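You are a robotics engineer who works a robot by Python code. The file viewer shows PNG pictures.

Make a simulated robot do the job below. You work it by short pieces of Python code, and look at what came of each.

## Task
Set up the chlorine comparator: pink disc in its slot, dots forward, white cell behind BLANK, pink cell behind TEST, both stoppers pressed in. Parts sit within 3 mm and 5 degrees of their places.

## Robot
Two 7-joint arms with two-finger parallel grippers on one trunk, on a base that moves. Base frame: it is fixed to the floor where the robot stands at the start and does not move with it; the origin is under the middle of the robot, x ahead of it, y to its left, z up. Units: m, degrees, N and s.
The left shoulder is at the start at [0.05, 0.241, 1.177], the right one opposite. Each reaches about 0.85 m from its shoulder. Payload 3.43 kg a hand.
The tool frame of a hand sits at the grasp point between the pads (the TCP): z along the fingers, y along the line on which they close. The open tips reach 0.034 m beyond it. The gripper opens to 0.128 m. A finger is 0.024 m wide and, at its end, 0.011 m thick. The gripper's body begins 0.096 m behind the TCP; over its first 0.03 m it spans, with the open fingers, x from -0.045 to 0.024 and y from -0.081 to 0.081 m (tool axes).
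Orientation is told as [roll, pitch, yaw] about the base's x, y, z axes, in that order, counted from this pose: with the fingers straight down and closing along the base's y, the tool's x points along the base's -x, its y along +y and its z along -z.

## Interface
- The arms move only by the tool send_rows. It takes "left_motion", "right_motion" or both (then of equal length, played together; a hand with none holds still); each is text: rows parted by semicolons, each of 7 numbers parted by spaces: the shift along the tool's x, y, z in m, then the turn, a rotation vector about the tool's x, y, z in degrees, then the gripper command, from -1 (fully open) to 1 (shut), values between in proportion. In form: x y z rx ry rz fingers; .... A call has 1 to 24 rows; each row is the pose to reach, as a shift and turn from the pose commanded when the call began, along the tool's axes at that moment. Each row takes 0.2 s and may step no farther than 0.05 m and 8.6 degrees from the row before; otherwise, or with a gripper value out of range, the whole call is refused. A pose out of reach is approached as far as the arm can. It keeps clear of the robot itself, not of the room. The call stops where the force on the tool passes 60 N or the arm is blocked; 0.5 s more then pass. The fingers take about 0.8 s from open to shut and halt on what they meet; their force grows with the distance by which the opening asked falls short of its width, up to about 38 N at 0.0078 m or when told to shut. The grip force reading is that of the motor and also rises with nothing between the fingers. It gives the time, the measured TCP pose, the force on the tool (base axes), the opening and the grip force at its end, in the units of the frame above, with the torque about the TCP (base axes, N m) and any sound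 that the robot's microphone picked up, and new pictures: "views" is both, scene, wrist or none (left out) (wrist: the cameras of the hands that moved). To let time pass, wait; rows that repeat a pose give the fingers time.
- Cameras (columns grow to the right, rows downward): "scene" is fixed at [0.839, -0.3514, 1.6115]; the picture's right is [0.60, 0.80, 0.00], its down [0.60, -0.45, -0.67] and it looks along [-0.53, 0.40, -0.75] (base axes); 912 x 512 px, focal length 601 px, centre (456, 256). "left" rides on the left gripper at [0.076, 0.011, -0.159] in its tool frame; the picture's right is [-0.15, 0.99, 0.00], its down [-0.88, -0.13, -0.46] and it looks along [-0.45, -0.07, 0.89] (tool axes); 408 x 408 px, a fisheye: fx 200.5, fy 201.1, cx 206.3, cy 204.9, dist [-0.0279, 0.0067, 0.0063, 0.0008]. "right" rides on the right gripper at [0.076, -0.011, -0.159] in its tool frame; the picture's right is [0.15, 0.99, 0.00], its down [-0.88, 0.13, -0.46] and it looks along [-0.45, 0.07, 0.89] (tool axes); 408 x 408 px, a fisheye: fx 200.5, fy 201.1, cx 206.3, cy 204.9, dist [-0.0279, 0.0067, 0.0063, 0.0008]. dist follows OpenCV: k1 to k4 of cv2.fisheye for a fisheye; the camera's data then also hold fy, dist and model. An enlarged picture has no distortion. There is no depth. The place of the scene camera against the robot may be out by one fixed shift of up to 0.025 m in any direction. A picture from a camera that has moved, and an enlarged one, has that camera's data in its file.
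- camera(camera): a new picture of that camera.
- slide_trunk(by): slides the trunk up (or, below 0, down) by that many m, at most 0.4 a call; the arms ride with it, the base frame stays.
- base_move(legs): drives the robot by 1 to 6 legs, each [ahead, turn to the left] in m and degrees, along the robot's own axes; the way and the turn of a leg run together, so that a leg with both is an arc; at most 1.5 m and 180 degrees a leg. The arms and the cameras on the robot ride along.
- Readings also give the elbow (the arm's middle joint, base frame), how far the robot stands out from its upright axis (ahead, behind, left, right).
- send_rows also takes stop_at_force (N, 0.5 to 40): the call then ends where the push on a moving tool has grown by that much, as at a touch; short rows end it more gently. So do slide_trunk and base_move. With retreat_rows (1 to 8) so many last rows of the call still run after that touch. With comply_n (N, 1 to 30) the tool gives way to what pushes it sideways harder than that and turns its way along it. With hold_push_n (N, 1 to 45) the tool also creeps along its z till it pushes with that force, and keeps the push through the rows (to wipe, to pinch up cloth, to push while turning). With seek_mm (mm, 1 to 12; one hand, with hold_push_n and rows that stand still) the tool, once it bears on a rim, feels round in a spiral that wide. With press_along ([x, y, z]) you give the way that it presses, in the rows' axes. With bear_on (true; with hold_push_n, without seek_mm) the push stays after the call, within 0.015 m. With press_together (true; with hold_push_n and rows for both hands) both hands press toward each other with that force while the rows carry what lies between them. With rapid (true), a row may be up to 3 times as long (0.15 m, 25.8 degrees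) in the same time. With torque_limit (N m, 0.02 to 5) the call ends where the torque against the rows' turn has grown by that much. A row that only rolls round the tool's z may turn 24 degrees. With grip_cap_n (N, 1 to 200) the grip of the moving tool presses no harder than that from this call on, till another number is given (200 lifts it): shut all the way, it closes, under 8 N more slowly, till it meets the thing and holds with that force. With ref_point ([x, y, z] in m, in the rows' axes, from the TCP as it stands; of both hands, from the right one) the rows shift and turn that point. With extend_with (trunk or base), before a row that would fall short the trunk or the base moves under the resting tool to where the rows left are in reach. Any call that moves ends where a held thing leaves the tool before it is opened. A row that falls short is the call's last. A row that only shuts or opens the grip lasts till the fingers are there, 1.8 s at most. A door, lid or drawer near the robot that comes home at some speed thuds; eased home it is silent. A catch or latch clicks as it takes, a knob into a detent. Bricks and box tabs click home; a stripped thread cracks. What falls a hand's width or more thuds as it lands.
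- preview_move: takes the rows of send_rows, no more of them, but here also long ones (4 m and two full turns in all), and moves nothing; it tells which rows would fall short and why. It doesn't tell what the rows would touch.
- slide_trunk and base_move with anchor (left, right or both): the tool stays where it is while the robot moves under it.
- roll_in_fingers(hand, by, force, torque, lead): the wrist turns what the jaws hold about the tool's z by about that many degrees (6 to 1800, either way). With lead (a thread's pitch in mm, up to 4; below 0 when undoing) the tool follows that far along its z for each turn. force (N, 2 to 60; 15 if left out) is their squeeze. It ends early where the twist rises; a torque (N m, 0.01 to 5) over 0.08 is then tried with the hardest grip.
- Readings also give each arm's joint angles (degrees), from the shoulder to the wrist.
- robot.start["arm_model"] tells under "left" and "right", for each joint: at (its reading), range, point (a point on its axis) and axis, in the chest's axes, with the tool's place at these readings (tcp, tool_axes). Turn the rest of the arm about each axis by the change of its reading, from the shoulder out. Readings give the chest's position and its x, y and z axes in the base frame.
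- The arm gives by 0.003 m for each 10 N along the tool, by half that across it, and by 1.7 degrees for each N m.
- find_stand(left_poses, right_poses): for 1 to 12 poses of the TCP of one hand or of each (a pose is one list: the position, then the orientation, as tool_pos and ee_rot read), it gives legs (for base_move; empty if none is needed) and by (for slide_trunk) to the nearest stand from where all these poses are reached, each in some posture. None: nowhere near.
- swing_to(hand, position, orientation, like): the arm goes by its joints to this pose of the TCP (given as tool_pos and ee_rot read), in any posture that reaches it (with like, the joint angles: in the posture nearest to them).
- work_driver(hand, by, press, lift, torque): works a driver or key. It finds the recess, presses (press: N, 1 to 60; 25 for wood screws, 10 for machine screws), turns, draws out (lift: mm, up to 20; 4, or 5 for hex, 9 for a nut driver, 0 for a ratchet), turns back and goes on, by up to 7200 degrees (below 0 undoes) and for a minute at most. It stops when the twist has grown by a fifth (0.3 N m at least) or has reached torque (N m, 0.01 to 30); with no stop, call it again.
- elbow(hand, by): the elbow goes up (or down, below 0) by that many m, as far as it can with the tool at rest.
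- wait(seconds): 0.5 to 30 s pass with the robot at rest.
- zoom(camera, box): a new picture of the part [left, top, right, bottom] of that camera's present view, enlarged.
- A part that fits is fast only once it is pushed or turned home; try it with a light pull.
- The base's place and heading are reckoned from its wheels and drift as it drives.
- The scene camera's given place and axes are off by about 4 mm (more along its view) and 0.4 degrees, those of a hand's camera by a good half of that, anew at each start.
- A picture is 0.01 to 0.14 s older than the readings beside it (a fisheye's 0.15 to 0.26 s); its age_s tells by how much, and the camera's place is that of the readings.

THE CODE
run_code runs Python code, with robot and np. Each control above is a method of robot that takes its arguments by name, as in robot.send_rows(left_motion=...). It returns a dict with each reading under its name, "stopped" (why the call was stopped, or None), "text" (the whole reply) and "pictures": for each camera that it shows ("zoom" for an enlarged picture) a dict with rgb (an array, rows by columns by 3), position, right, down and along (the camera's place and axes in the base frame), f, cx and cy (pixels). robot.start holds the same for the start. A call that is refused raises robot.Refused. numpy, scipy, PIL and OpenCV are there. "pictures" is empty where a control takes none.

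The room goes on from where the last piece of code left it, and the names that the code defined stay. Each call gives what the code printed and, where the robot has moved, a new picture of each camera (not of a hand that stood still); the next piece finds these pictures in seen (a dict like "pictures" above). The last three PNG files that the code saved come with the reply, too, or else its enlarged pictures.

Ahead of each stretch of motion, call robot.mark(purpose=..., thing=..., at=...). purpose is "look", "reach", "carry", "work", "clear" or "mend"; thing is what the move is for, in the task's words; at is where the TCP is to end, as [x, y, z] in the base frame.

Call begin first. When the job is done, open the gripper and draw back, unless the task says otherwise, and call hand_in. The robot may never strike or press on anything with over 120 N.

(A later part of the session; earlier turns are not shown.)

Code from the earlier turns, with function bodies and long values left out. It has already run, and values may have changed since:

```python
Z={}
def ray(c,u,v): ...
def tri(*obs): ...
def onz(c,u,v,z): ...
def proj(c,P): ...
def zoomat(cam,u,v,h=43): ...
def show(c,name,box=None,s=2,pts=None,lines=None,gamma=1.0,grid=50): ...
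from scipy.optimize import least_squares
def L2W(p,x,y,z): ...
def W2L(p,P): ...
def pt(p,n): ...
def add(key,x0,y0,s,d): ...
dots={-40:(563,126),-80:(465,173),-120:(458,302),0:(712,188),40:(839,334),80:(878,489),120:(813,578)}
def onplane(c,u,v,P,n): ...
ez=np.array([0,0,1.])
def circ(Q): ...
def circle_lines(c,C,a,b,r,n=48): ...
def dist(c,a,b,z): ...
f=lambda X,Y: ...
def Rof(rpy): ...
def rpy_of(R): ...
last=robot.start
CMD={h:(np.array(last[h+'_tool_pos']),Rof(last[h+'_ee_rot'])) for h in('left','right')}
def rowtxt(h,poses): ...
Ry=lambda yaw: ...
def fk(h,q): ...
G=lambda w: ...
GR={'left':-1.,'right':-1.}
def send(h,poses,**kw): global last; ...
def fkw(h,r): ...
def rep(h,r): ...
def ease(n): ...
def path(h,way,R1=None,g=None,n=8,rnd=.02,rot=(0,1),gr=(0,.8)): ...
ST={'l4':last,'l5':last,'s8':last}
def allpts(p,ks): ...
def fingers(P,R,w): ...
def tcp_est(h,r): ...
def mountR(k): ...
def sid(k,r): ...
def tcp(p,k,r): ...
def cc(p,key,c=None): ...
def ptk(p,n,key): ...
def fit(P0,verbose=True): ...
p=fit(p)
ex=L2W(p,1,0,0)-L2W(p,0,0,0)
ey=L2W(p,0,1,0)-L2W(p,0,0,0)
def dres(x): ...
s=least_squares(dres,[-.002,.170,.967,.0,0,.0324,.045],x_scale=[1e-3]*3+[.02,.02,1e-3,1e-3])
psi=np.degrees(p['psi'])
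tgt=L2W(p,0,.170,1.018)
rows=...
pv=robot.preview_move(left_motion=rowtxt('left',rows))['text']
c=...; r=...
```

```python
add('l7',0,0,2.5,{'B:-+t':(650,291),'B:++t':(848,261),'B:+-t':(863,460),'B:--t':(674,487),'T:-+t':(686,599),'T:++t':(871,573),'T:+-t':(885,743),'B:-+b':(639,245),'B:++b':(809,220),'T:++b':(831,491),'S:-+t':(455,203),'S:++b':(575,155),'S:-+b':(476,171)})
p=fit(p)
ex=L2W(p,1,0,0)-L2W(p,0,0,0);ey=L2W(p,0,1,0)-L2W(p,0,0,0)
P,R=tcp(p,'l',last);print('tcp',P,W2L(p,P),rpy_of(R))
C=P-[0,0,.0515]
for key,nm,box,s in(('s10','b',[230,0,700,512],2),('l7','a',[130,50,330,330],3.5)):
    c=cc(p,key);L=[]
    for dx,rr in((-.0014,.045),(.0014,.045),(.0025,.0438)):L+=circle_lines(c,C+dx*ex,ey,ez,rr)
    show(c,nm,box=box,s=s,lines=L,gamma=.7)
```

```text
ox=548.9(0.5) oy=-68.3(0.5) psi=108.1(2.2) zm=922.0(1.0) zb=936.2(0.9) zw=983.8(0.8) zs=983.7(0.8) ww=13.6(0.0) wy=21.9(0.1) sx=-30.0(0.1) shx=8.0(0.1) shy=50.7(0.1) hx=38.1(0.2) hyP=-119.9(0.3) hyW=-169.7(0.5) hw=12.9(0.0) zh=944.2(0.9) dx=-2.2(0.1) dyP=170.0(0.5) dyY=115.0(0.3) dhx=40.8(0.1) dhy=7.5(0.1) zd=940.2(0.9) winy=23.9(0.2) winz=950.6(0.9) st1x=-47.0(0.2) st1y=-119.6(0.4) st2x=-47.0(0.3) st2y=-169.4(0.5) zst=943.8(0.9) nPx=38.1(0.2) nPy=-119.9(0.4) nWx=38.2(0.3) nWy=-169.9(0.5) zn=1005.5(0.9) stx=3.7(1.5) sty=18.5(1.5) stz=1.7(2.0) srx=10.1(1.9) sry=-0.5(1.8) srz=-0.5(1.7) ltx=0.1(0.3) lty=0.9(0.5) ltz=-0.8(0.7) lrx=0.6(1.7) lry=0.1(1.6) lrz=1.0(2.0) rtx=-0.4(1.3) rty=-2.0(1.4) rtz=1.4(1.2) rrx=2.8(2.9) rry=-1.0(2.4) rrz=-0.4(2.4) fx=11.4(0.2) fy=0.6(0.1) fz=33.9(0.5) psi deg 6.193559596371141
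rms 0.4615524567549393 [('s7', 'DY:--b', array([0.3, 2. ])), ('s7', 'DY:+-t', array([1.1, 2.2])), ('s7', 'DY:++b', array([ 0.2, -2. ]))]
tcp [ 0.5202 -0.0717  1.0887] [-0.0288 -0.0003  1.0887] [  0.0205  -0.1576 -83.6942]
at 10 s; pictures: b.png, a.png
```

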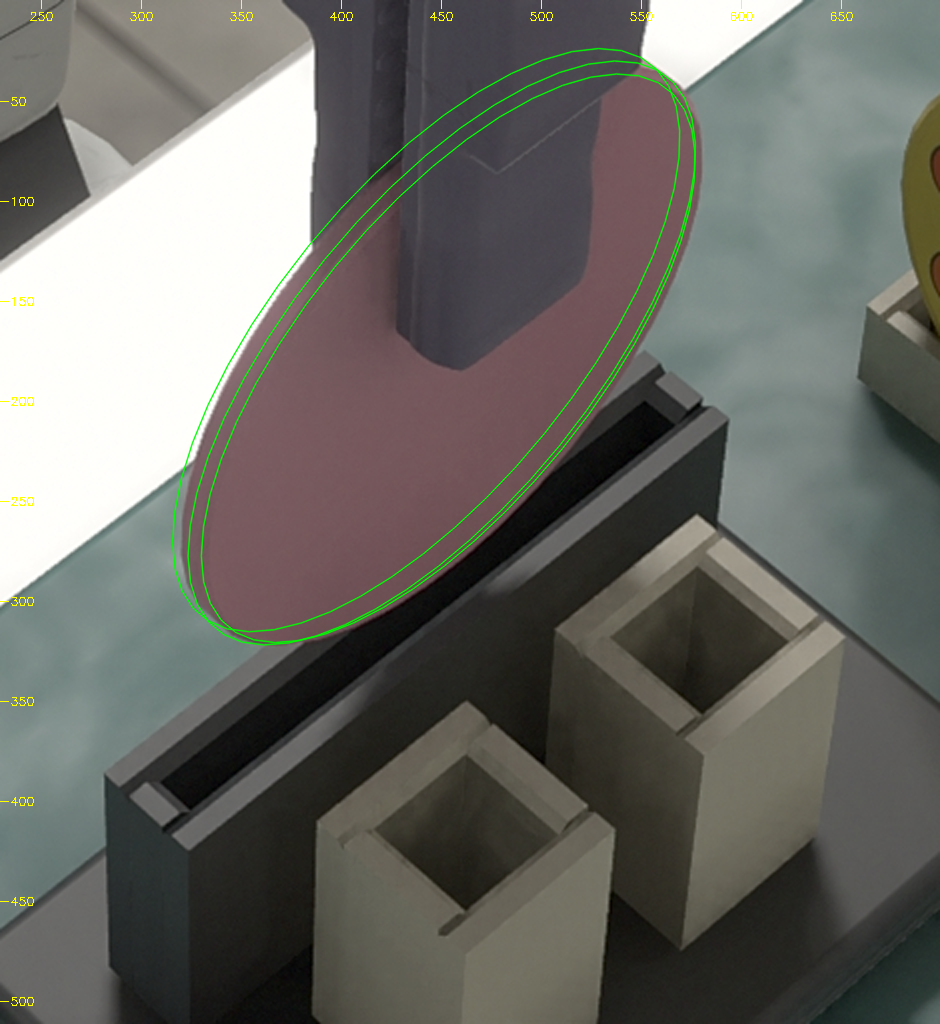

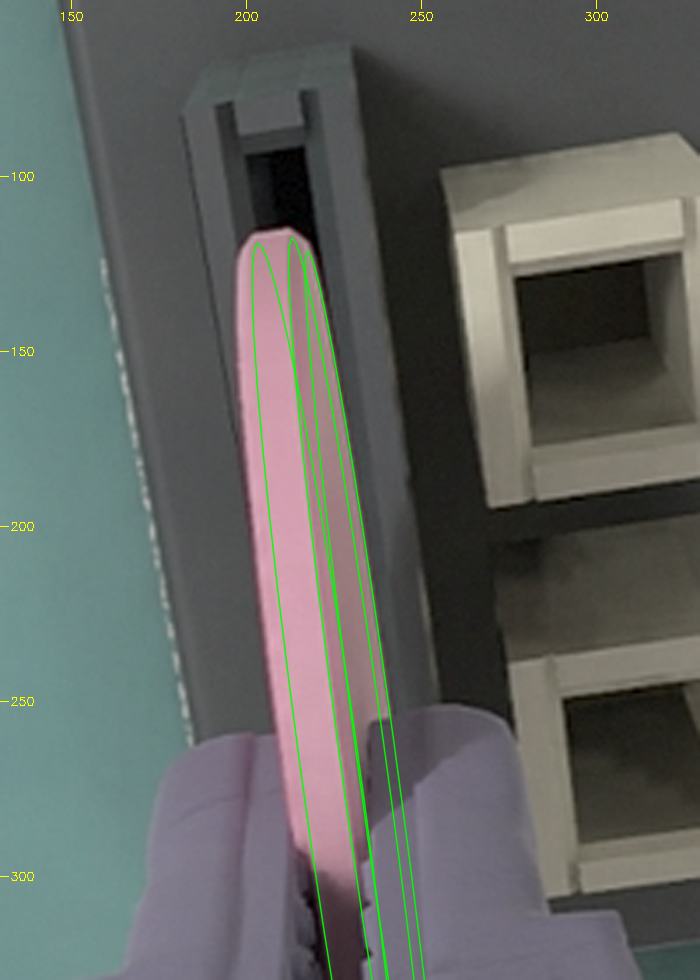

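```python
P,R=CMD['left'];d=-.0011*ex-.0003*ey
rows=[(P+d-[0,0,z],R,1.) for z in[.004,.009,.014,.019,.024,.029,.034,.039,.044,.048,.051,.053,.0545,.056,.0575]]
r=send('left',rows,stop_at_force=4);print(r['text'][:400])
```

```text
t 13.8 stopped stopped in row 15 (left hand): the force on the tool changed by as much as was asked; the commanded pose now lies on the row's line, as far along as the tool got 
 cmd [ 0.5179 -0.0722  1.0295] [  0.     0.   -83.83] 
 pos [0.5192, -0.0709, 1.0339] [0.1, -0.2, -83.7] fk [ 0.5196 -0.0715  1.0315] [ -0.04  -0.16 -83.6 ] 
 F [0.2, 0.9, -0.4] T [-0.05, -0.02, 0.01] w 0.0043 gf 19.5 q [102.8, -8.7, -93.4, 49.7, 103.2, -94.0, -25.1] chest [0.0008, -0.0006, 1.1753]
time_s: 13.8
left_tool_pos: [0.5192, -0.0709, 1.0339]
left_ee_rot: [0.1, -0.2, -83.7]
left_contact_force: [0.2, 0.9, -0.4]
left_ft_torque: [-0.05, -0.02, 0.01]
left_grip_width: 0.0043
left_grasp_force: 19.5
left_joint angles: [102.8, -8.7, -93.4, 49.7, 103.2, -94.0, -25.1]
left_elbow: [0.3452, 0.1738, 1.2429]
right_tool_pos: [0.3176, -0.1966, 1.1742]
right_ee_rot: [0.0, 0.0, 0.1]
right_contact_for
at 14 s; pictures: scene, left
```

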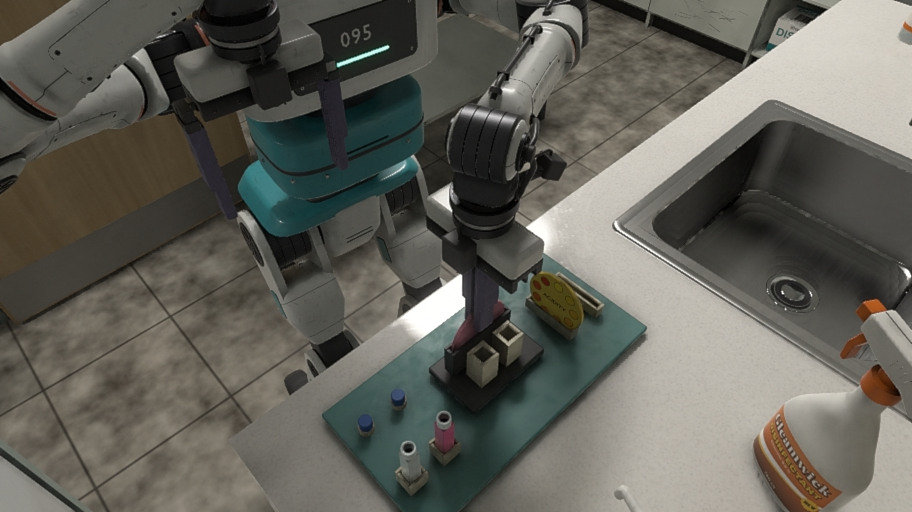

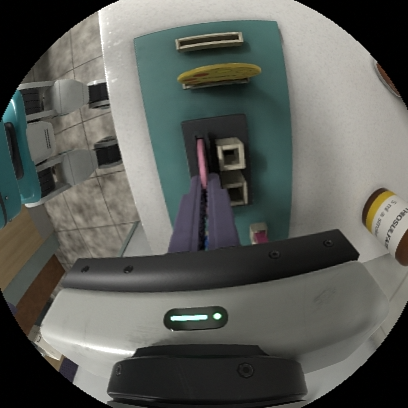

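```python
psi=np.degrees(p['psi'])
CMD['left']=(np.array([.5191,-.0718,1.0330]),CMD['left'][1])
park=np.array([.44,.22,1.12])
robot.mark(purpose='clear',thing='pink disc',at=list(park))
P,R=CMD['left']
GR['left']=G(.022)
rows=[(P,R,G(.022))]+path('left',[P+[0,0,.085],park],Ry(psi-20),n=18,rnd=.045,rot=(.15,1))
r=send('left',rows)
CMD['right']=(tcp(p,'r',robot.start)[0],CMD['right'][1])
if r['stopped'] is None:
    robot.mark(purpose='reach',thing='white cell',at=list(L2W(p,p['nWx'],p['nWy'],1.011)))
    tgt=L2W(p,p['nWx'],p['nWy'],1.058)
    r=send('right',path('right',[tgt+[0,0,.035],tgt],Ry(psi),G(.034),n=12,rnd=.035))
    Z['r3']=zoomat('right',215,178,45);ST['r3']=r
    Z['r4']=zoomat('right',320,160,45);ST['r4']=r
    Z['s11']=zoomat('scene',405,440);ST['s11']=r
    Fn=['Fr:++','Fr:+-','Fr:-+','Fr:--']
    def ov(key,nm,names,**kw):
        c=cc(p,key);show(c,nm,pts=proj(c,[ptk(p,n,key) for n in names])-.5,**kw)
    ov('r3','a',allpts(p,['HP','HW'])+['nP','nW','st1','st2']+Fn,s=2.5,gamma=.6)
    ov('r4','b',allpts(p,['T','B','S']),s=2.5,gamma=.6)
    ov('s11','c',Fn,box=[250,50,650,450],s=2.5,gamma=.6)
```

```text
t 18.1 stopped None 
 cmd [0.44 0.22 1.12] [  0.     0.   -13.81] 
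 pos [0.4388, 0.22, 1.1192] [0.3, 0.1, -13.9] fk [0.4393 0.2187 1.1171] [  0.08   0.06 -13.92] 
 F [0.5, -0.3, -0.1] T [-0.03, 0.02, -0.01] w 0.0221 gf 0.0 q [117.5, 45.3, -93.9, 98.7, 111.7, -102.5, 41.2] chest [0.0009, -0.0007, 1.1754]
t 21.0 stopped None 
 cmd [ 0.6052 -0.2331  1.058 ] [0.   0.   6.19] 
 pos [0.605, -0.2325, 1.0568] [-0.3, 0.1, 6.0] fk [ 0.6062 -0.2333  1.0563] [-0.34  0.09  5.97] 
 F [-0.2, 0.1, 0.1] T [-0.01, -0.03, 0.02] w 0.0336 gf 0.0 q [104.9, 23.9, -97.2, 51.0, -79.0, 97.9, -159.0] chest [0.0008, -0.0006, 1.1757]
at 21 s; pictures: scene, right, left, a.png, b.png, c.png
```

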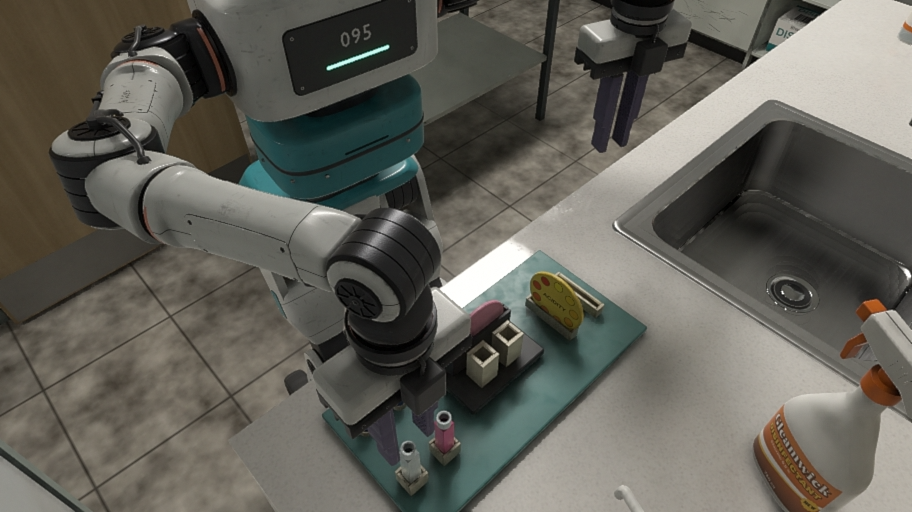

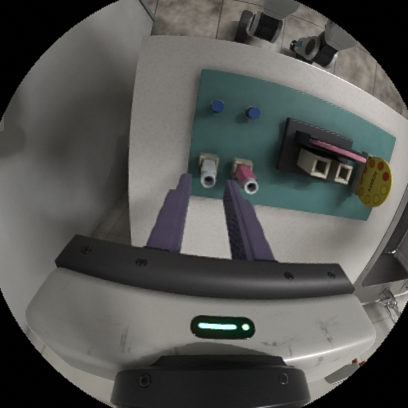

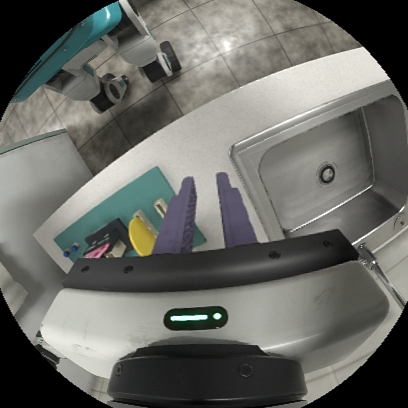

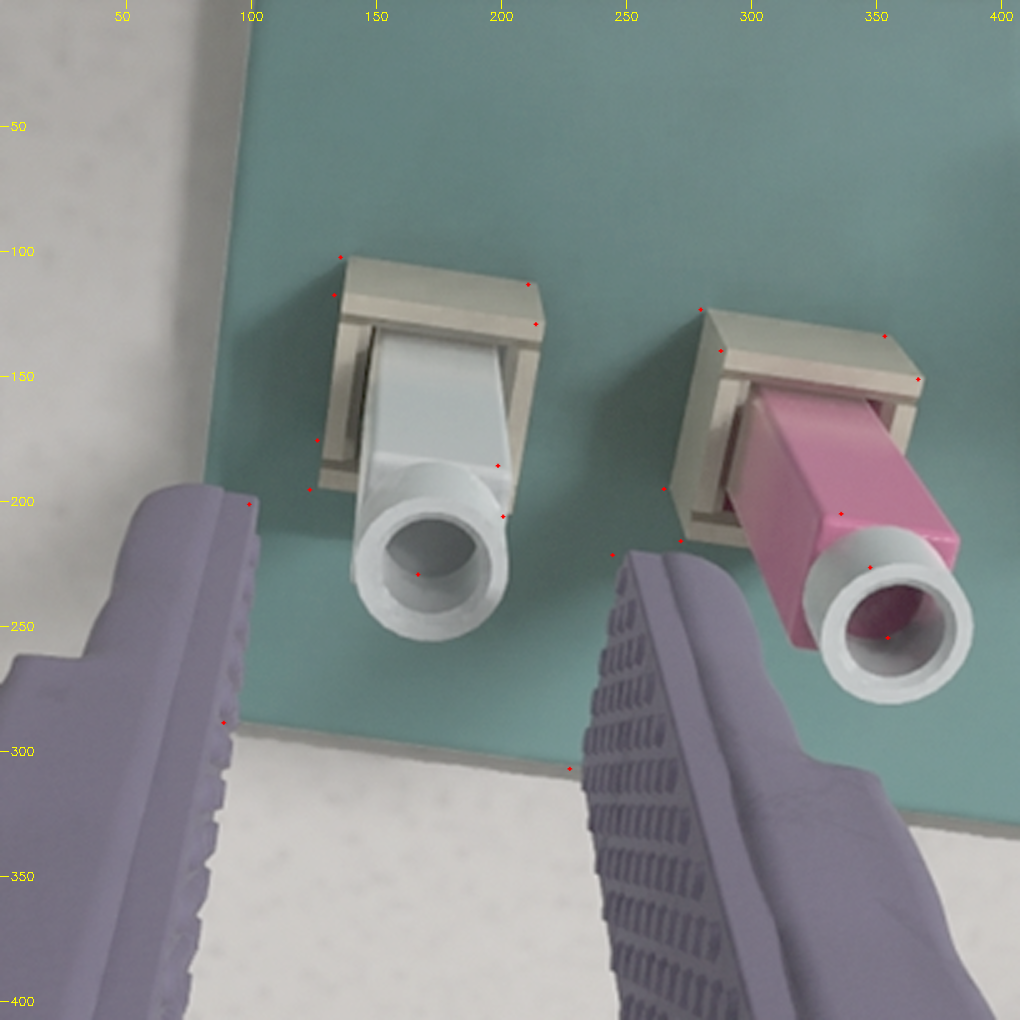

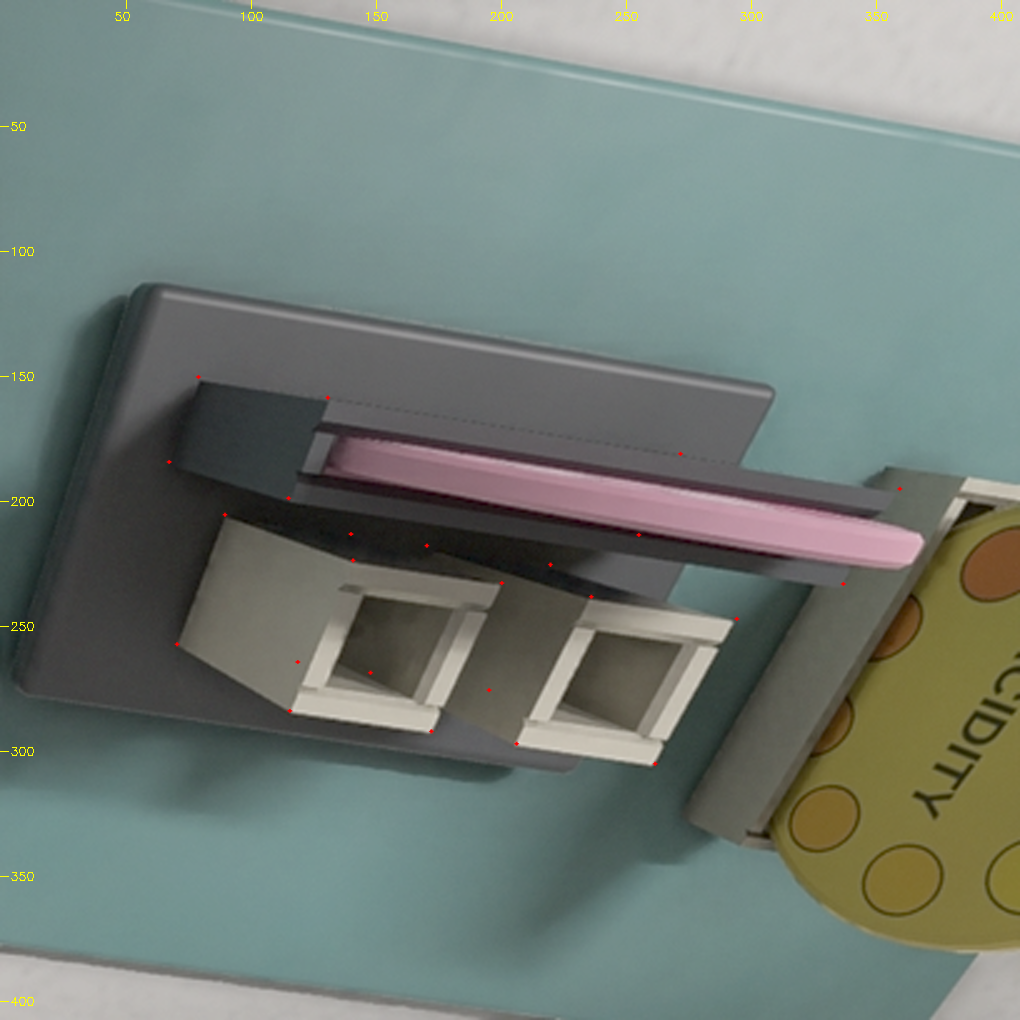

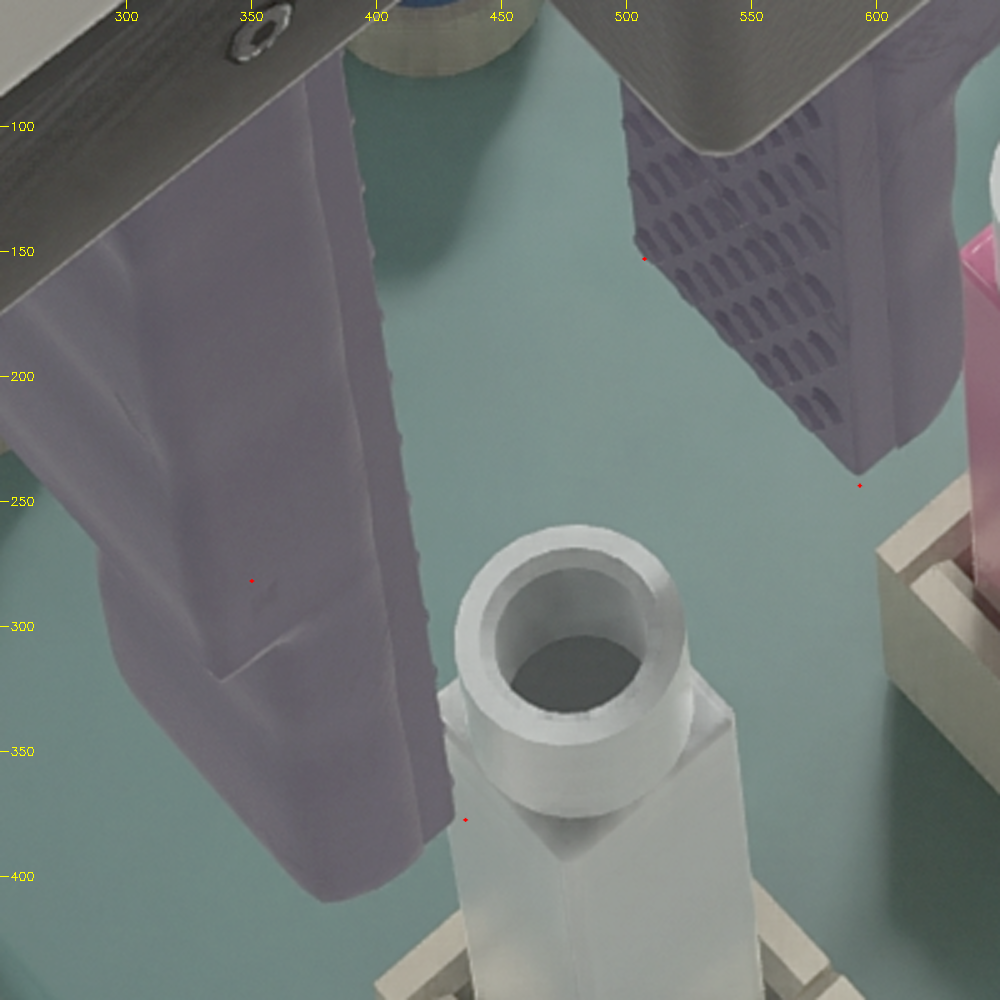

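```python
add('r3',0,0,2.5,{'HW:--b':(349,256),'HW:-+b':(537,283),'HW:--t':(343,295),'HW:-+t':(546,323),'HW:+-t':(318,487),'HP:--b':(707,309),'HP:-+b':(890,335),'HP:-+t':(924,378),'HP:--t':(727,350),'HP:+-t':(686,540),'HP:+-b':(670,488),'nW':(431,570),'nP':(896,633),'Fr:+-':(257,497),'Fr:++':(629,550)})
add('r4',0,0,2.5,{'T:--b':(226,516),'T:+-b':(179,645),'T:+-t':(290,712),'T:++t':(430,732),'B:+-t':(515,744),'B:++t':(652,765),'B:-+t':(734,620),'S:--b':(201,380),'S:--t':(328,400),'S:+-t':(290,500)})
add('s11',250,50,2.5,{'Fr:-+':(859,476),'Fr:--':(455,821),'Fr:++':(637,247)})
p=fit(p)
ex=L2W(p,1,0,0)-L2W(p,0,0,0);ey=L2W(p,0,1,0)-L2W(p,0,0,0);psi=np.degrees(p['psi'])
P,R=tcp(p,'r',last);print('tcp',P,W2L(p,P),rpy_of(R),'tip',W2L(p,P+R@[0,0,.025]))
Z['r5']=zoomat('right',235,112,34);ST['r5']=last
ov('r5','a',['st1','st2'],box=[40,100,370,290],s=3,gamma=.6)
```

```text
ox=549.0(0.3) oy=-68.2(0.3) psi=108.5(1.6) zm=921.5(0.8) zb=935.8(0.7) zw=983.4(0.7) zs=983.2(0.7) ww=13.7(0.0) wy=22.0(0.1) sx=-30.0(0.1) shx=8.0(0.1) shy=50.7(0.1) hx=38.1(0.1) hyP=-119.9(0.2) hyW=-169.8(0.3) hw=13.0(0.0) zh=943.7(0.7) dx=-2.2(0.1) dyP=170.1(0.3) dyY=115.0(0.2) dhx=40.9(0.1) dhy=7.5(0.1) zd=939.7(0.7) winy=23.9(0.2) winz=950.2(0.8) st1x=-47.1(0.2) st1y=-119.7(0.3) st2x=-47.0(0.2) st2y=-169.6(0.3) zst=943.5(0.8) nPx=38.1(0.2) nPy=-120.0(0.2) nWx=38.2(0.2) nWy=-169.9(0.3) zn=1005.0(0.7) stx=4.1(1.0) sty=18.9(1.3) stz=1.5(1.3) srx=10.2(1.6) sry=-0.8(1.4) srz=-0.5(1.3) ltx=-0.0(0.3) lty=0.7(0.4) ltz=-0.8(0.6) lrx=0.3(1.5) lry=0.8(1.4) lrz=0.7(1.6) rtx=-1.9(0.4) rty=-1.4(0.5) rtz=1.1(0.7) rrx=3.6(1.8) rry=1.5(1.6) rrz=-1.9(1.6) fx=11.6(0.1) fy=0.9(0.1) fz=33.9(0.5) psi deg 6.216667211003809
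rms 0.4675630010314716 [('s7', 'DY:--b', array([0.2, 2. ])), ('s7', 'DY:+-t', array([1.2, 2.2])), ('s7', 'DY:++b', array([ 0.2, -2. ]))]
tcp [ 0.6057 -0.2334  1.0571] [ 0.0384 -0.1704  1.0571] [-0.2848  0.0858  6.0252] tip [ 0.0384 -0.1705  1.0321]
at 21 s; pictures: a.png
```

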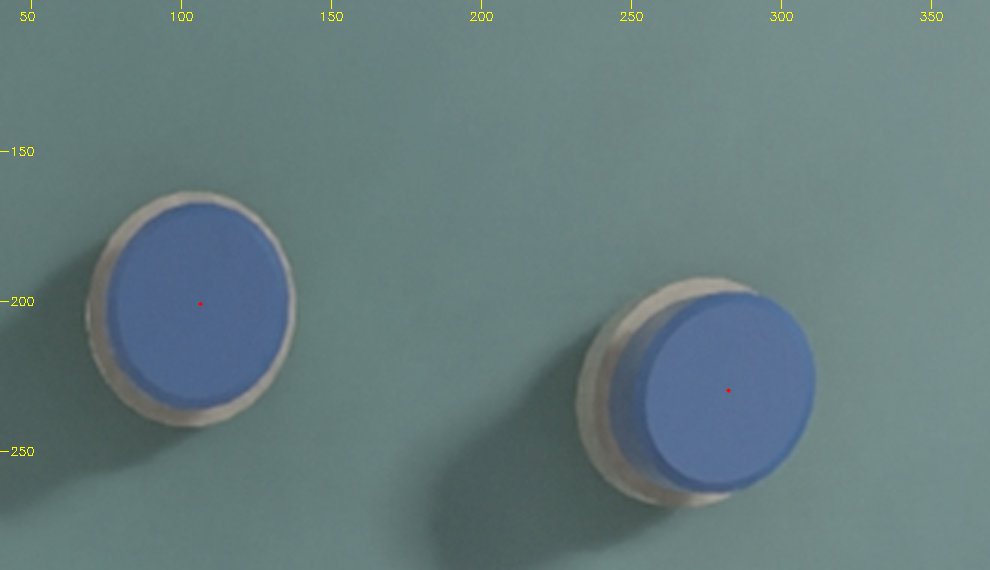

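```python
add('r5',40,100,3,{'st2':(201,303),'st1':(730,391)})
CMD['right']=tcp(p,'r',last)
tgt=L2W(p,.0381,-.1699,1.0095)
rows=path('right',[tgt],Ry(psi),G(.028),n=5)+[(tgt,Ry(psi),1.)]
r=send('right',rows,grip_cap_n=15)
Z['r6']=zoomat('right',210,185,40);ST['r6']=r
ov('r6','a',allpts(p,['HP','HW'])+['nP','nW']+Fn,s=2.5,gamma=.6)
```

```text
t 23.8 stopped None 
 cmd [ 0.6053 -0.2329  1.0095] [0.   0.   6.22] 
 pos [0.6058, -0.2316, 1.0112] [0.5, 0.0, 6.5] fk [ 0.6061 -0.2325  1.01  ] [0.4  0.06 6.46] 
 F [-0.1, 0.2, 0.3] T [0.0, -0.02, -0.05] w 0.0156 gf 14.9 q [100.6, 25.9, -97.5, 54.7, -80.2, 93.1, -158.0] chest [0.0008, -0.0006, 1.1757]
at 24 s; pictures: scene, right, a.png
```

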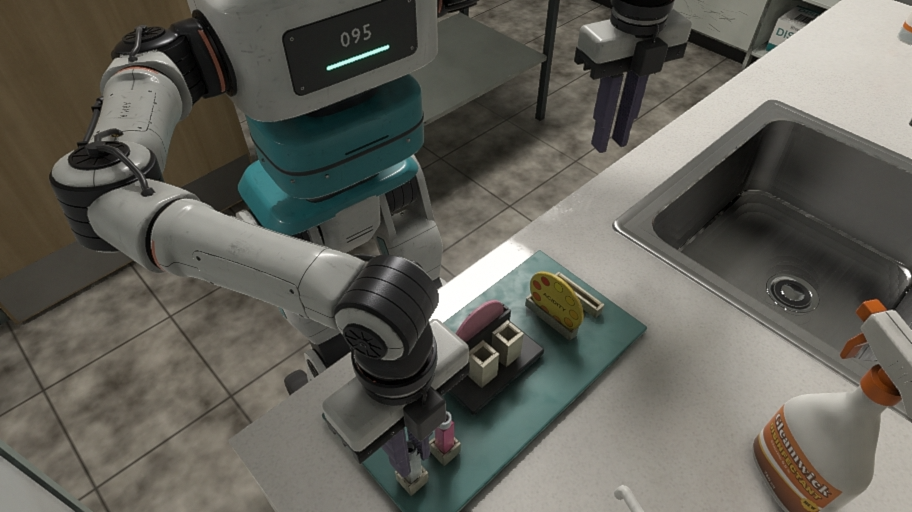

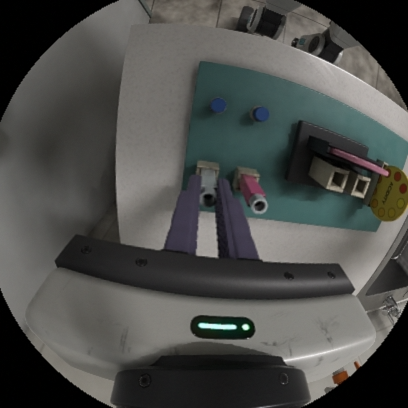

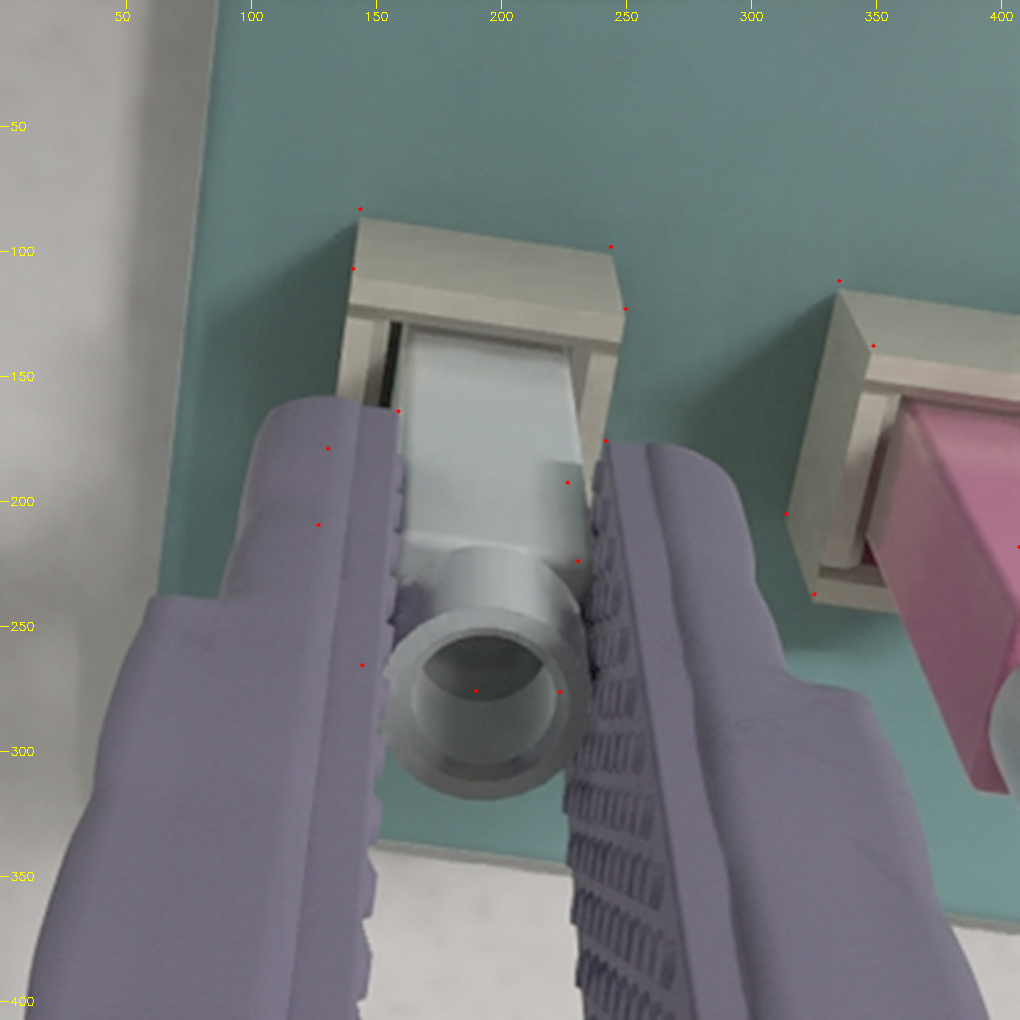

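```python
add('r6',0,0,2.5,{'HW:--b':(360,218),'HW:-+b':(612,254),'HW:-+t':(626,316),'HP:--b':(839,289),'HP:+-t':(814,601),'HP:+-b':(787,520),'Fr:+-':(397,409),'Fr:++':(607,443)})
CMD['right']=(CMD['right'][0],Rof([.28,-.05,psi+.18]))
robot.mark(purpose='carry',thing='white cell',at=list(L2W(p,0,.022,1.024)))
rows=path('right',[L2W(p,.0381,-.1699,1.120),L2W(p,0,.022,1.105),L2W(p,0,.022,1.078)],Ry(psi),1.,n=20,rnd=[.035,.022],rot=(.2,.9))
pv=robot.preview_move(right_motion=rowtxt('right',rows))['text'];print(pv)
if pv.startswith('every'):
    r=send('right',rows)
    Z['r7']=zoomat('right',195,175,42);ST['r7']=r
    Z['s12']=zoomat('scene',500,325);ST['s12']=r
    ov('r7','a',[n for n in allpts(p,['T','B','S']) if n[-1]=='t']+Fn[:2],s=2.5,gamma=.6)
    ov('s12','b',Fn,box=[280,0,680,400],s=2.5,gamma=.6)
```

```text
every row is in reach
t 28.1 stopped None 
 cmd [ 0.5467 -0.0463  1.078 ] [0.   0.   6.22] 
 pos [0.5459, -0.0461, 1.0789] [0.2, 0.0, 5.9] fk [ 0.5464 -0.0466  1.0771] [0.25 0.12 6.02] 
 F [0.4, -0.9, 0.2] T [-0.02, -0.02, 0.0] w 0.0156 gf 14.5 q [107.5, 8.3, -93.8, 59.1, -74.2, 97.7, -134.7] chest [0.0008, -0.0007, 1.1753]
at 28 s; pictures: scene, right, a.png, b.png
```

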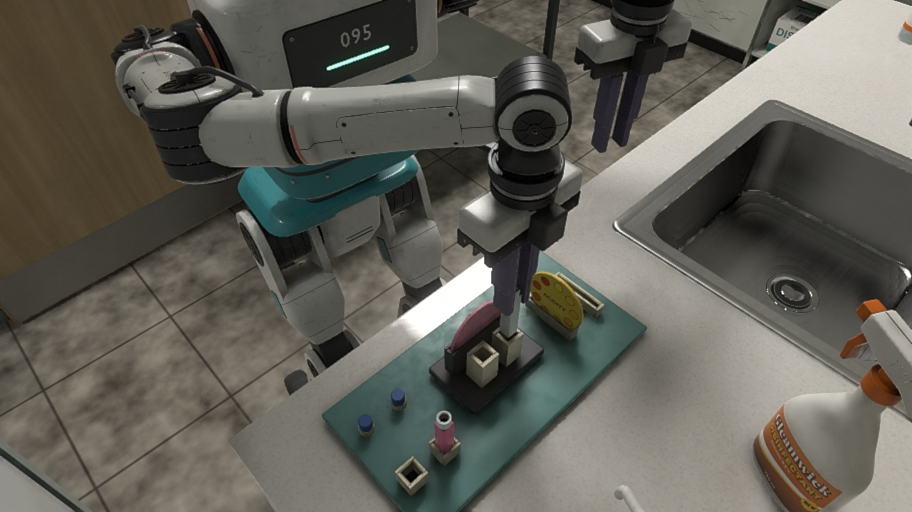

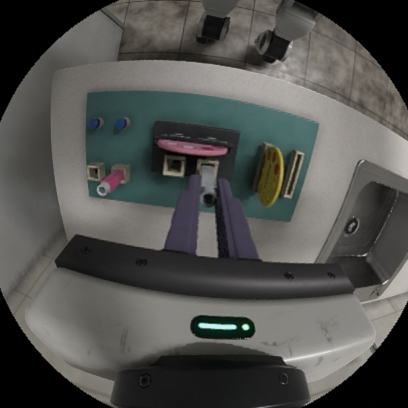

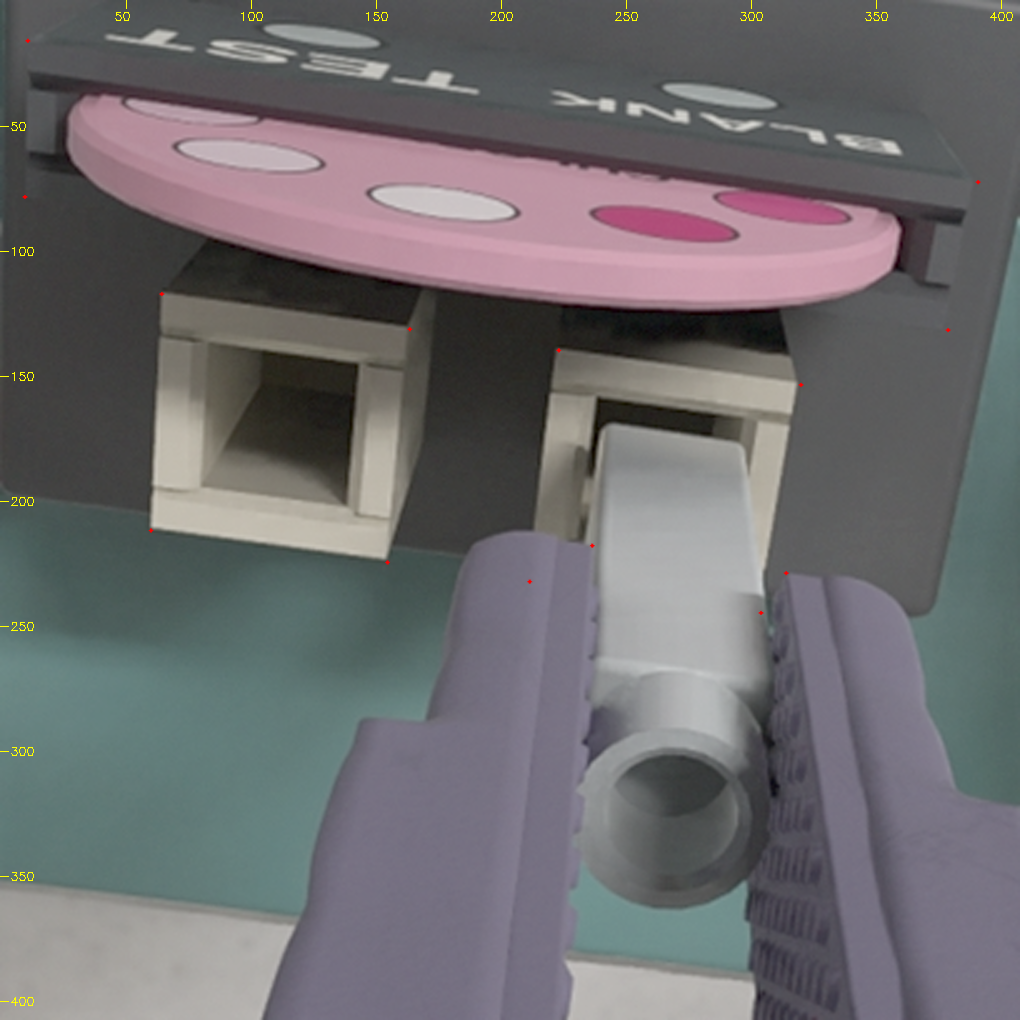

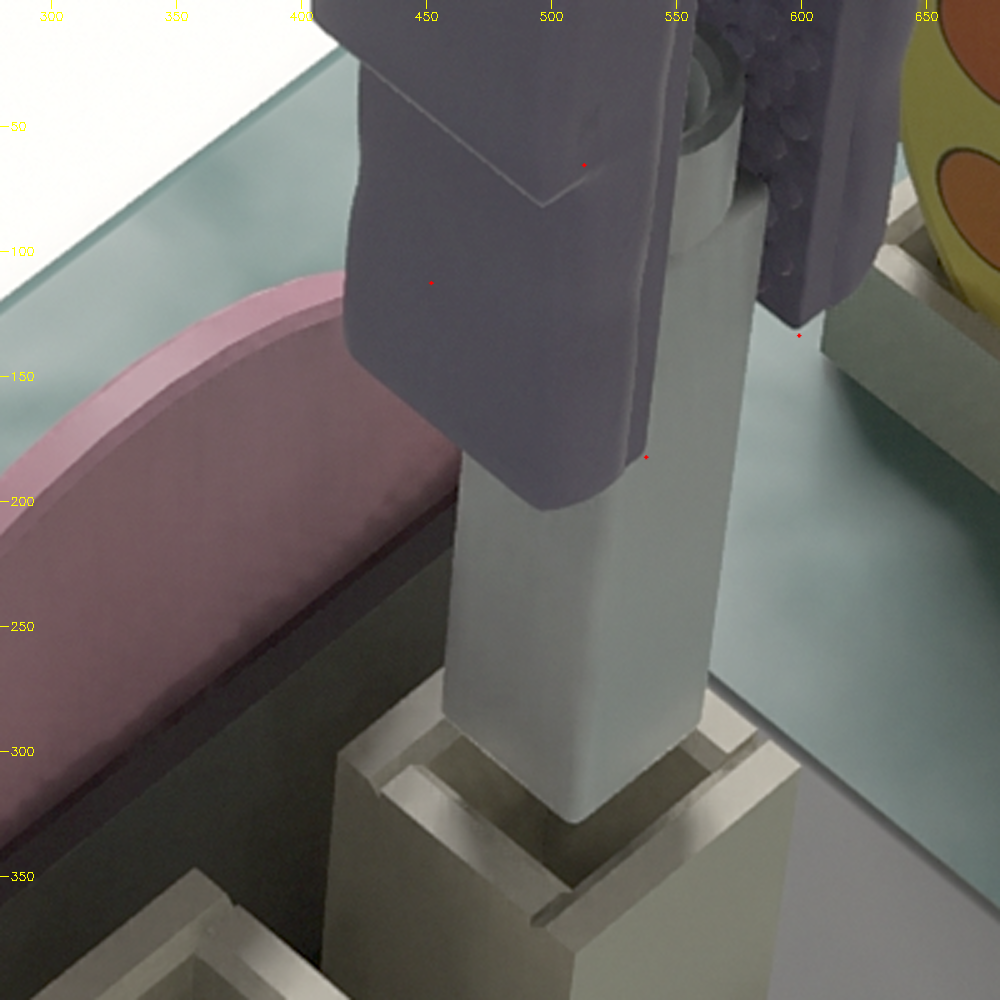

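```python
add('r7',0,0,2.5,{'T:--t':(162,293),'T:-+t':(409,327),'T:++t':(387,559),'T:+-t':(151,527),'B:--t':(556,348),'B:-+t':(797,382),'Fr:+-':(592,545),'Fr:++':(787,574)})
add('s12',280,0,2.5,{'Fr:-+':(795,329),'Fr:--':(644,453)})
p=fit(p,False)
P,R=tcp(p,'r',last);print('tcp',W2L(p,P),rpy_of(R))
Pg,Rg=tcp(p,'r',ST['r6']);print('grasp',W2L(p,Pg));inh=Rg.T@(L2W(p,p['nWx'],p['nWy'],p['zm'])-Pg);print('foot by kin',W2L(p,P+R@inh))
cs=cc(p,'s12');cr=cc(p,'r7')
for z in(.988,.990,.992):
    a=W2L(p,onz(cs,280+442/2.5,712/2.5,z));b=W2L(p,onz(cs,280+702/2.5,722/2.5,z))
    c_=W2L(p,onz(cr,601/2.5,421/2.5,z));d=W2L(p,onz(cr,744/2.5,442/2.5,z))
    print(z,'scene',(a+b)/2,b-a,'wrist',(c_+d)/2+[.0077,0,0],d-c_)
```

```text
tcp [-0.0006  0.0219  1.0782] [0.2898 0.0048 5.967 ]
grasp [ 0.0381 -0.1695  1.0103]
foot by kin [-0.0004  0.0212  0.9894]
0.988 scene [-0.0007  0.0227  0.988 ] [0.0154 0.015  0.    ] wrist [0.0003 0.0221 0.988 ] [0.0001 0.0161 0.    ]
0.99 scene [0.0002 0.0216 0.99  ] [0.0154 0.015  0.    ] wrist [-0.0003  0.022   0.99  ] [0.0001 0.016  0.    ]
0.992 scene [0.0011 0.0205 0.992 ] [0.0153 0.0149 0.    ] wrist [-0.0009  0.0219  0.992 ] [0.0001 0.0158 0.    ]
at 28 s; pictures: none, as the robot has not moved
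```

```python
P,R=CMD['right'];d=.0003*ex
Ph=P.copy()
rows=[(P+d-[0,0,z],R,1.) for z in[.004,.009,.014,.019,.024,.029,.034,.039,.044,.048,.051,.0525,.054,.0555,.0565]]
r=send('right',rows,stop_at_force=4)
```

```text
t 31.8 stopped stopped in row 15 (right hand): the force on the tool changed by as much as was asked; the commanded pose now lies on the row's line, as far along as the tool got 
 cmd [ 0.5469 -0.0463  1.0215] [0.   0.   6.22] 
 pos [0.5464, -0.0447, 1.0254] [0.2, -0.1, 5.9] fk [ 0.547  -0.0463  1.0242] [0.27 0.06 5.89] 
 F [0.0, -0.4, 0.5] T [0.0, -0.02, 0.03] w 0.0156 gf 15.5 q [102.8, 9.9, -95.6, 63.4, -77.0, 92.5, -132.7] chest [0.0007, -0.0006, 1.1753]
at 32 s; pictures: scene, right
```

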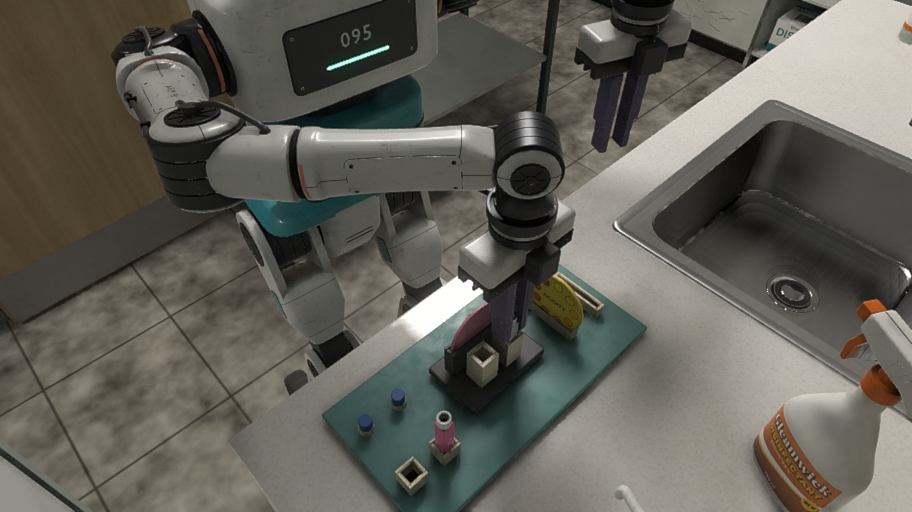

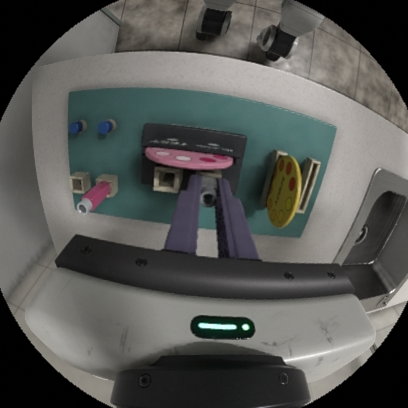

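```python
CMD['right']=(np.array([.5469,-.0463,1.0245]),CMD['right'][1])
P,R=CMD['right']
robot.mark(purpose='clear',thing='white cell',at=list(P))
r=send('right',[(P,R,G(.030))])
tgt=L2W(p,.0381,-.1200,1.0095)
robot.mark(purpose='reach',thing='pink cell',at=list(tgt))
rows=path('right',[[*P[:2],1.082],[*tgt[:2],1.070],tgt],Ry(psi),n=16,rnd=[.025,.028])+[(tgt,Ry(psi),1.)]
r=send('right',rows,grip_cap_n=15)
Z['r8']=zoomat('right',195,185,40);ST['r8']=r
ov('r8','a',allpts(p,['HP','HW'])+['nP']+Fn[:2],s=2.5,gamma=.6)
```

```text
t 32.8 stopped None 
 cmd [ 0.5469 -0.0463  1.0245] [0.   0.   6.22] 
 pos [0.5464, -0.0447, 1.0254] [0.1, -0.1, 5.9] fk [ 0.5471 -0.0463  1.0241] [0.27 0.07 5.89] 
 F [-0.6, 0.3, 0.1] T [0.02, 0.02, 0.0] w 0.0294 gf 0.1 q [102.8, 9.9, -95.6, 63.4, -77.0, 92.5, -132.7] chest [0.0008, -0.0006, 1.1753]
t 37.7 stopped None 
 cmd [ 0.6001 -0.1832  1.0095] [0.   0.   6.22] 
 pos [0.599, -0.1837, 1.0106] [0.1, -0.1, 5.9] fk [ 0.5995 -0.1839  1.0084] [0.2 0.  5.9] 
 F [-0.1, 0.5, 0.5] T [0.0, 0.01, 0.02] w 0.0156 gf 15.1 q [99.9, 21.8, -95.8, 56.6, -81.0, 93.2, -151.3] chest [0.0008, -0.0006, 1.1753]
at 38 s; pictures: scene, right, a.png
```

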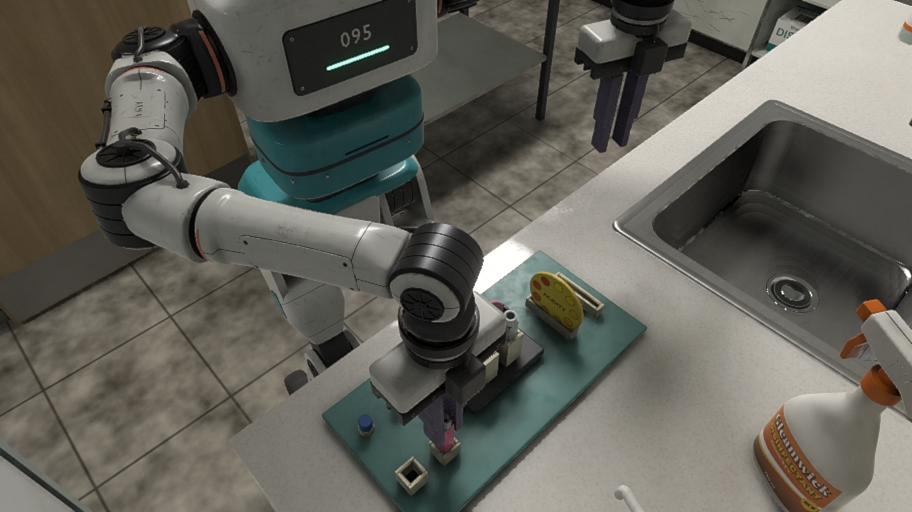

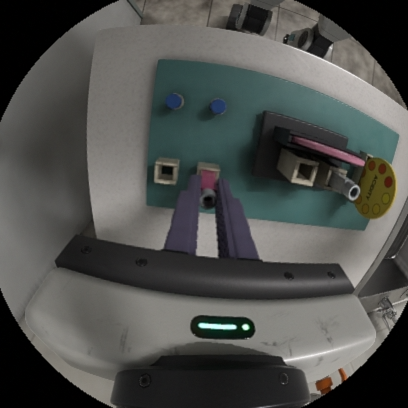

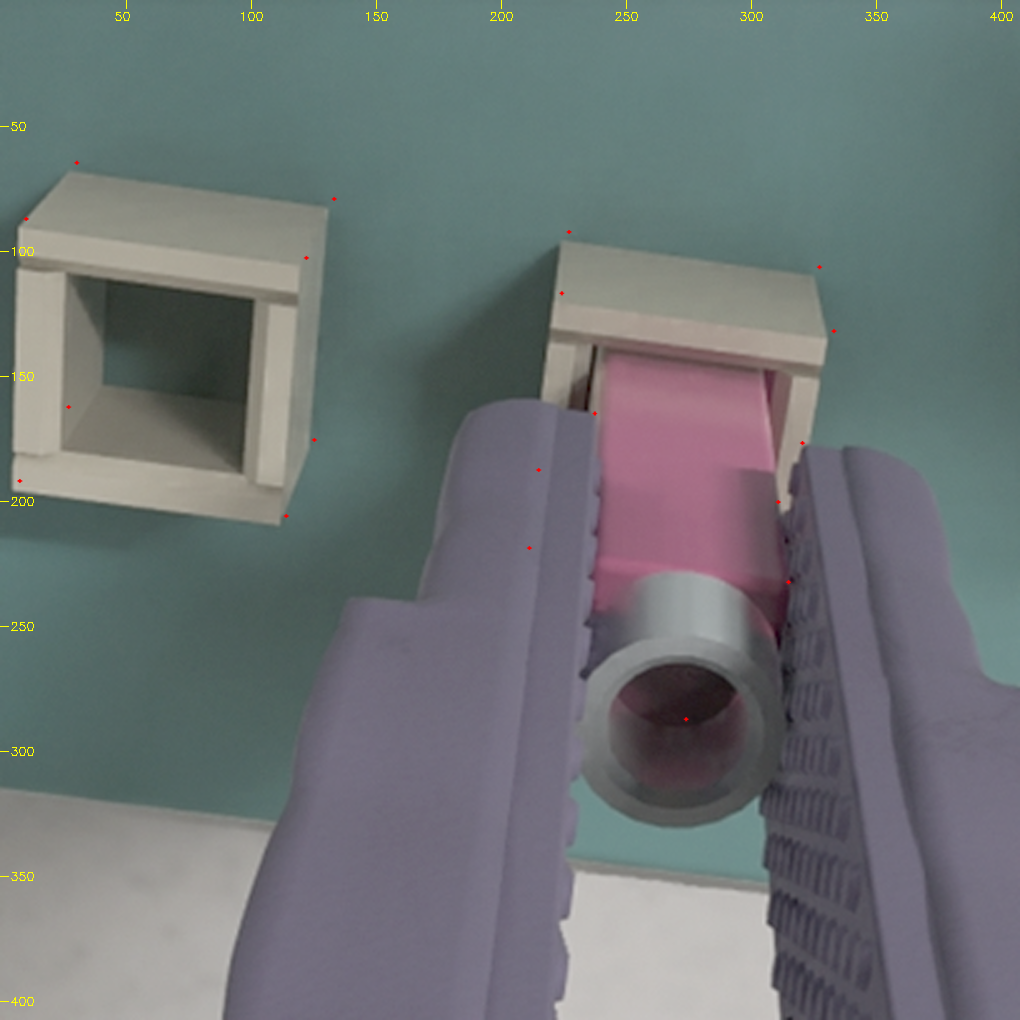

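```python
add('r8',0,0,2.5,{'HW:--b':(70,172),'HW:-+b':(329,207),'HW:--t':(20,227),'HW:-+t':(300,266),'HW:+-t':(12,489),'HW:++t':(279,525),'HP:--b':(562,241),'HP:-+b':(815,276),'HP:-+t':(828,339),'Fr:+-':(594,413),'Fr:++':(804,446)})
p=fit(p,False)
Pg,Rg=tcp(p,'r',ST['r8']);print('grasp',W2L(p,Pg),rpy_of(Rg));inh=Rg.T@(L2W(p,p['nPx'],p['nPy'],p['zm'])-Pg);print(inh)
robot.mark(purpose='carry',thing='pink cell',at=list(L2W(p,0,-.022,1.024)))
rows=path('right',[L2W(p,.0381,-.12,1.102),L2W(p,0,-.0215,1.100),L2W(p,0,-.0215,1.078)],Rof([-.05,0,psi+.2]),1.,n=16,rnd=[.04,.02],rot=(.2,.9))
r=send('right',rows)
Z['r9']=zoomat('right',225,175,42);ST['r9']=r
Z['s13']=zoomat('scene',484,342);ST['s13']=r
ov('r9','a',[n for n in allpts(p,['T','B','S']) if n[-1]=='t']+Fn[:2],s=2.5,gamma=.6)
ov('s13','b',Fn,box=[280,0,680,400],s=2.5,gamma=.6)
```

```text
grasp [ 0.0366 -0.1201  1.0087] [ 0.1572 -0.0184  5.909 ]
[-0.0015 -0.0002  0.0872]
t 41.3 stopped None 
 cmd [ 0.5516 -0.0895  1.078 ] [-0.05  0.    6.42] 
 pos [0.5508, -0.0888, 1.079] [0.1, -0.1, 6.3] fk [ 0.552  -0.0891  1.0777] [ 0.14 -0.09  6.42] 
 F [-0.8, 0.4, 0.0] T [0.03, 0.02, -0.02] w 0.0156 gf 14.5 q [107.2, 14.5, -93.2, 62.8, -75.6, 98.4, -137.5] chest [0.0008, -0.0006, 1.1749]
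at 41 s; pictures: scene, right, a.png, b.png
```

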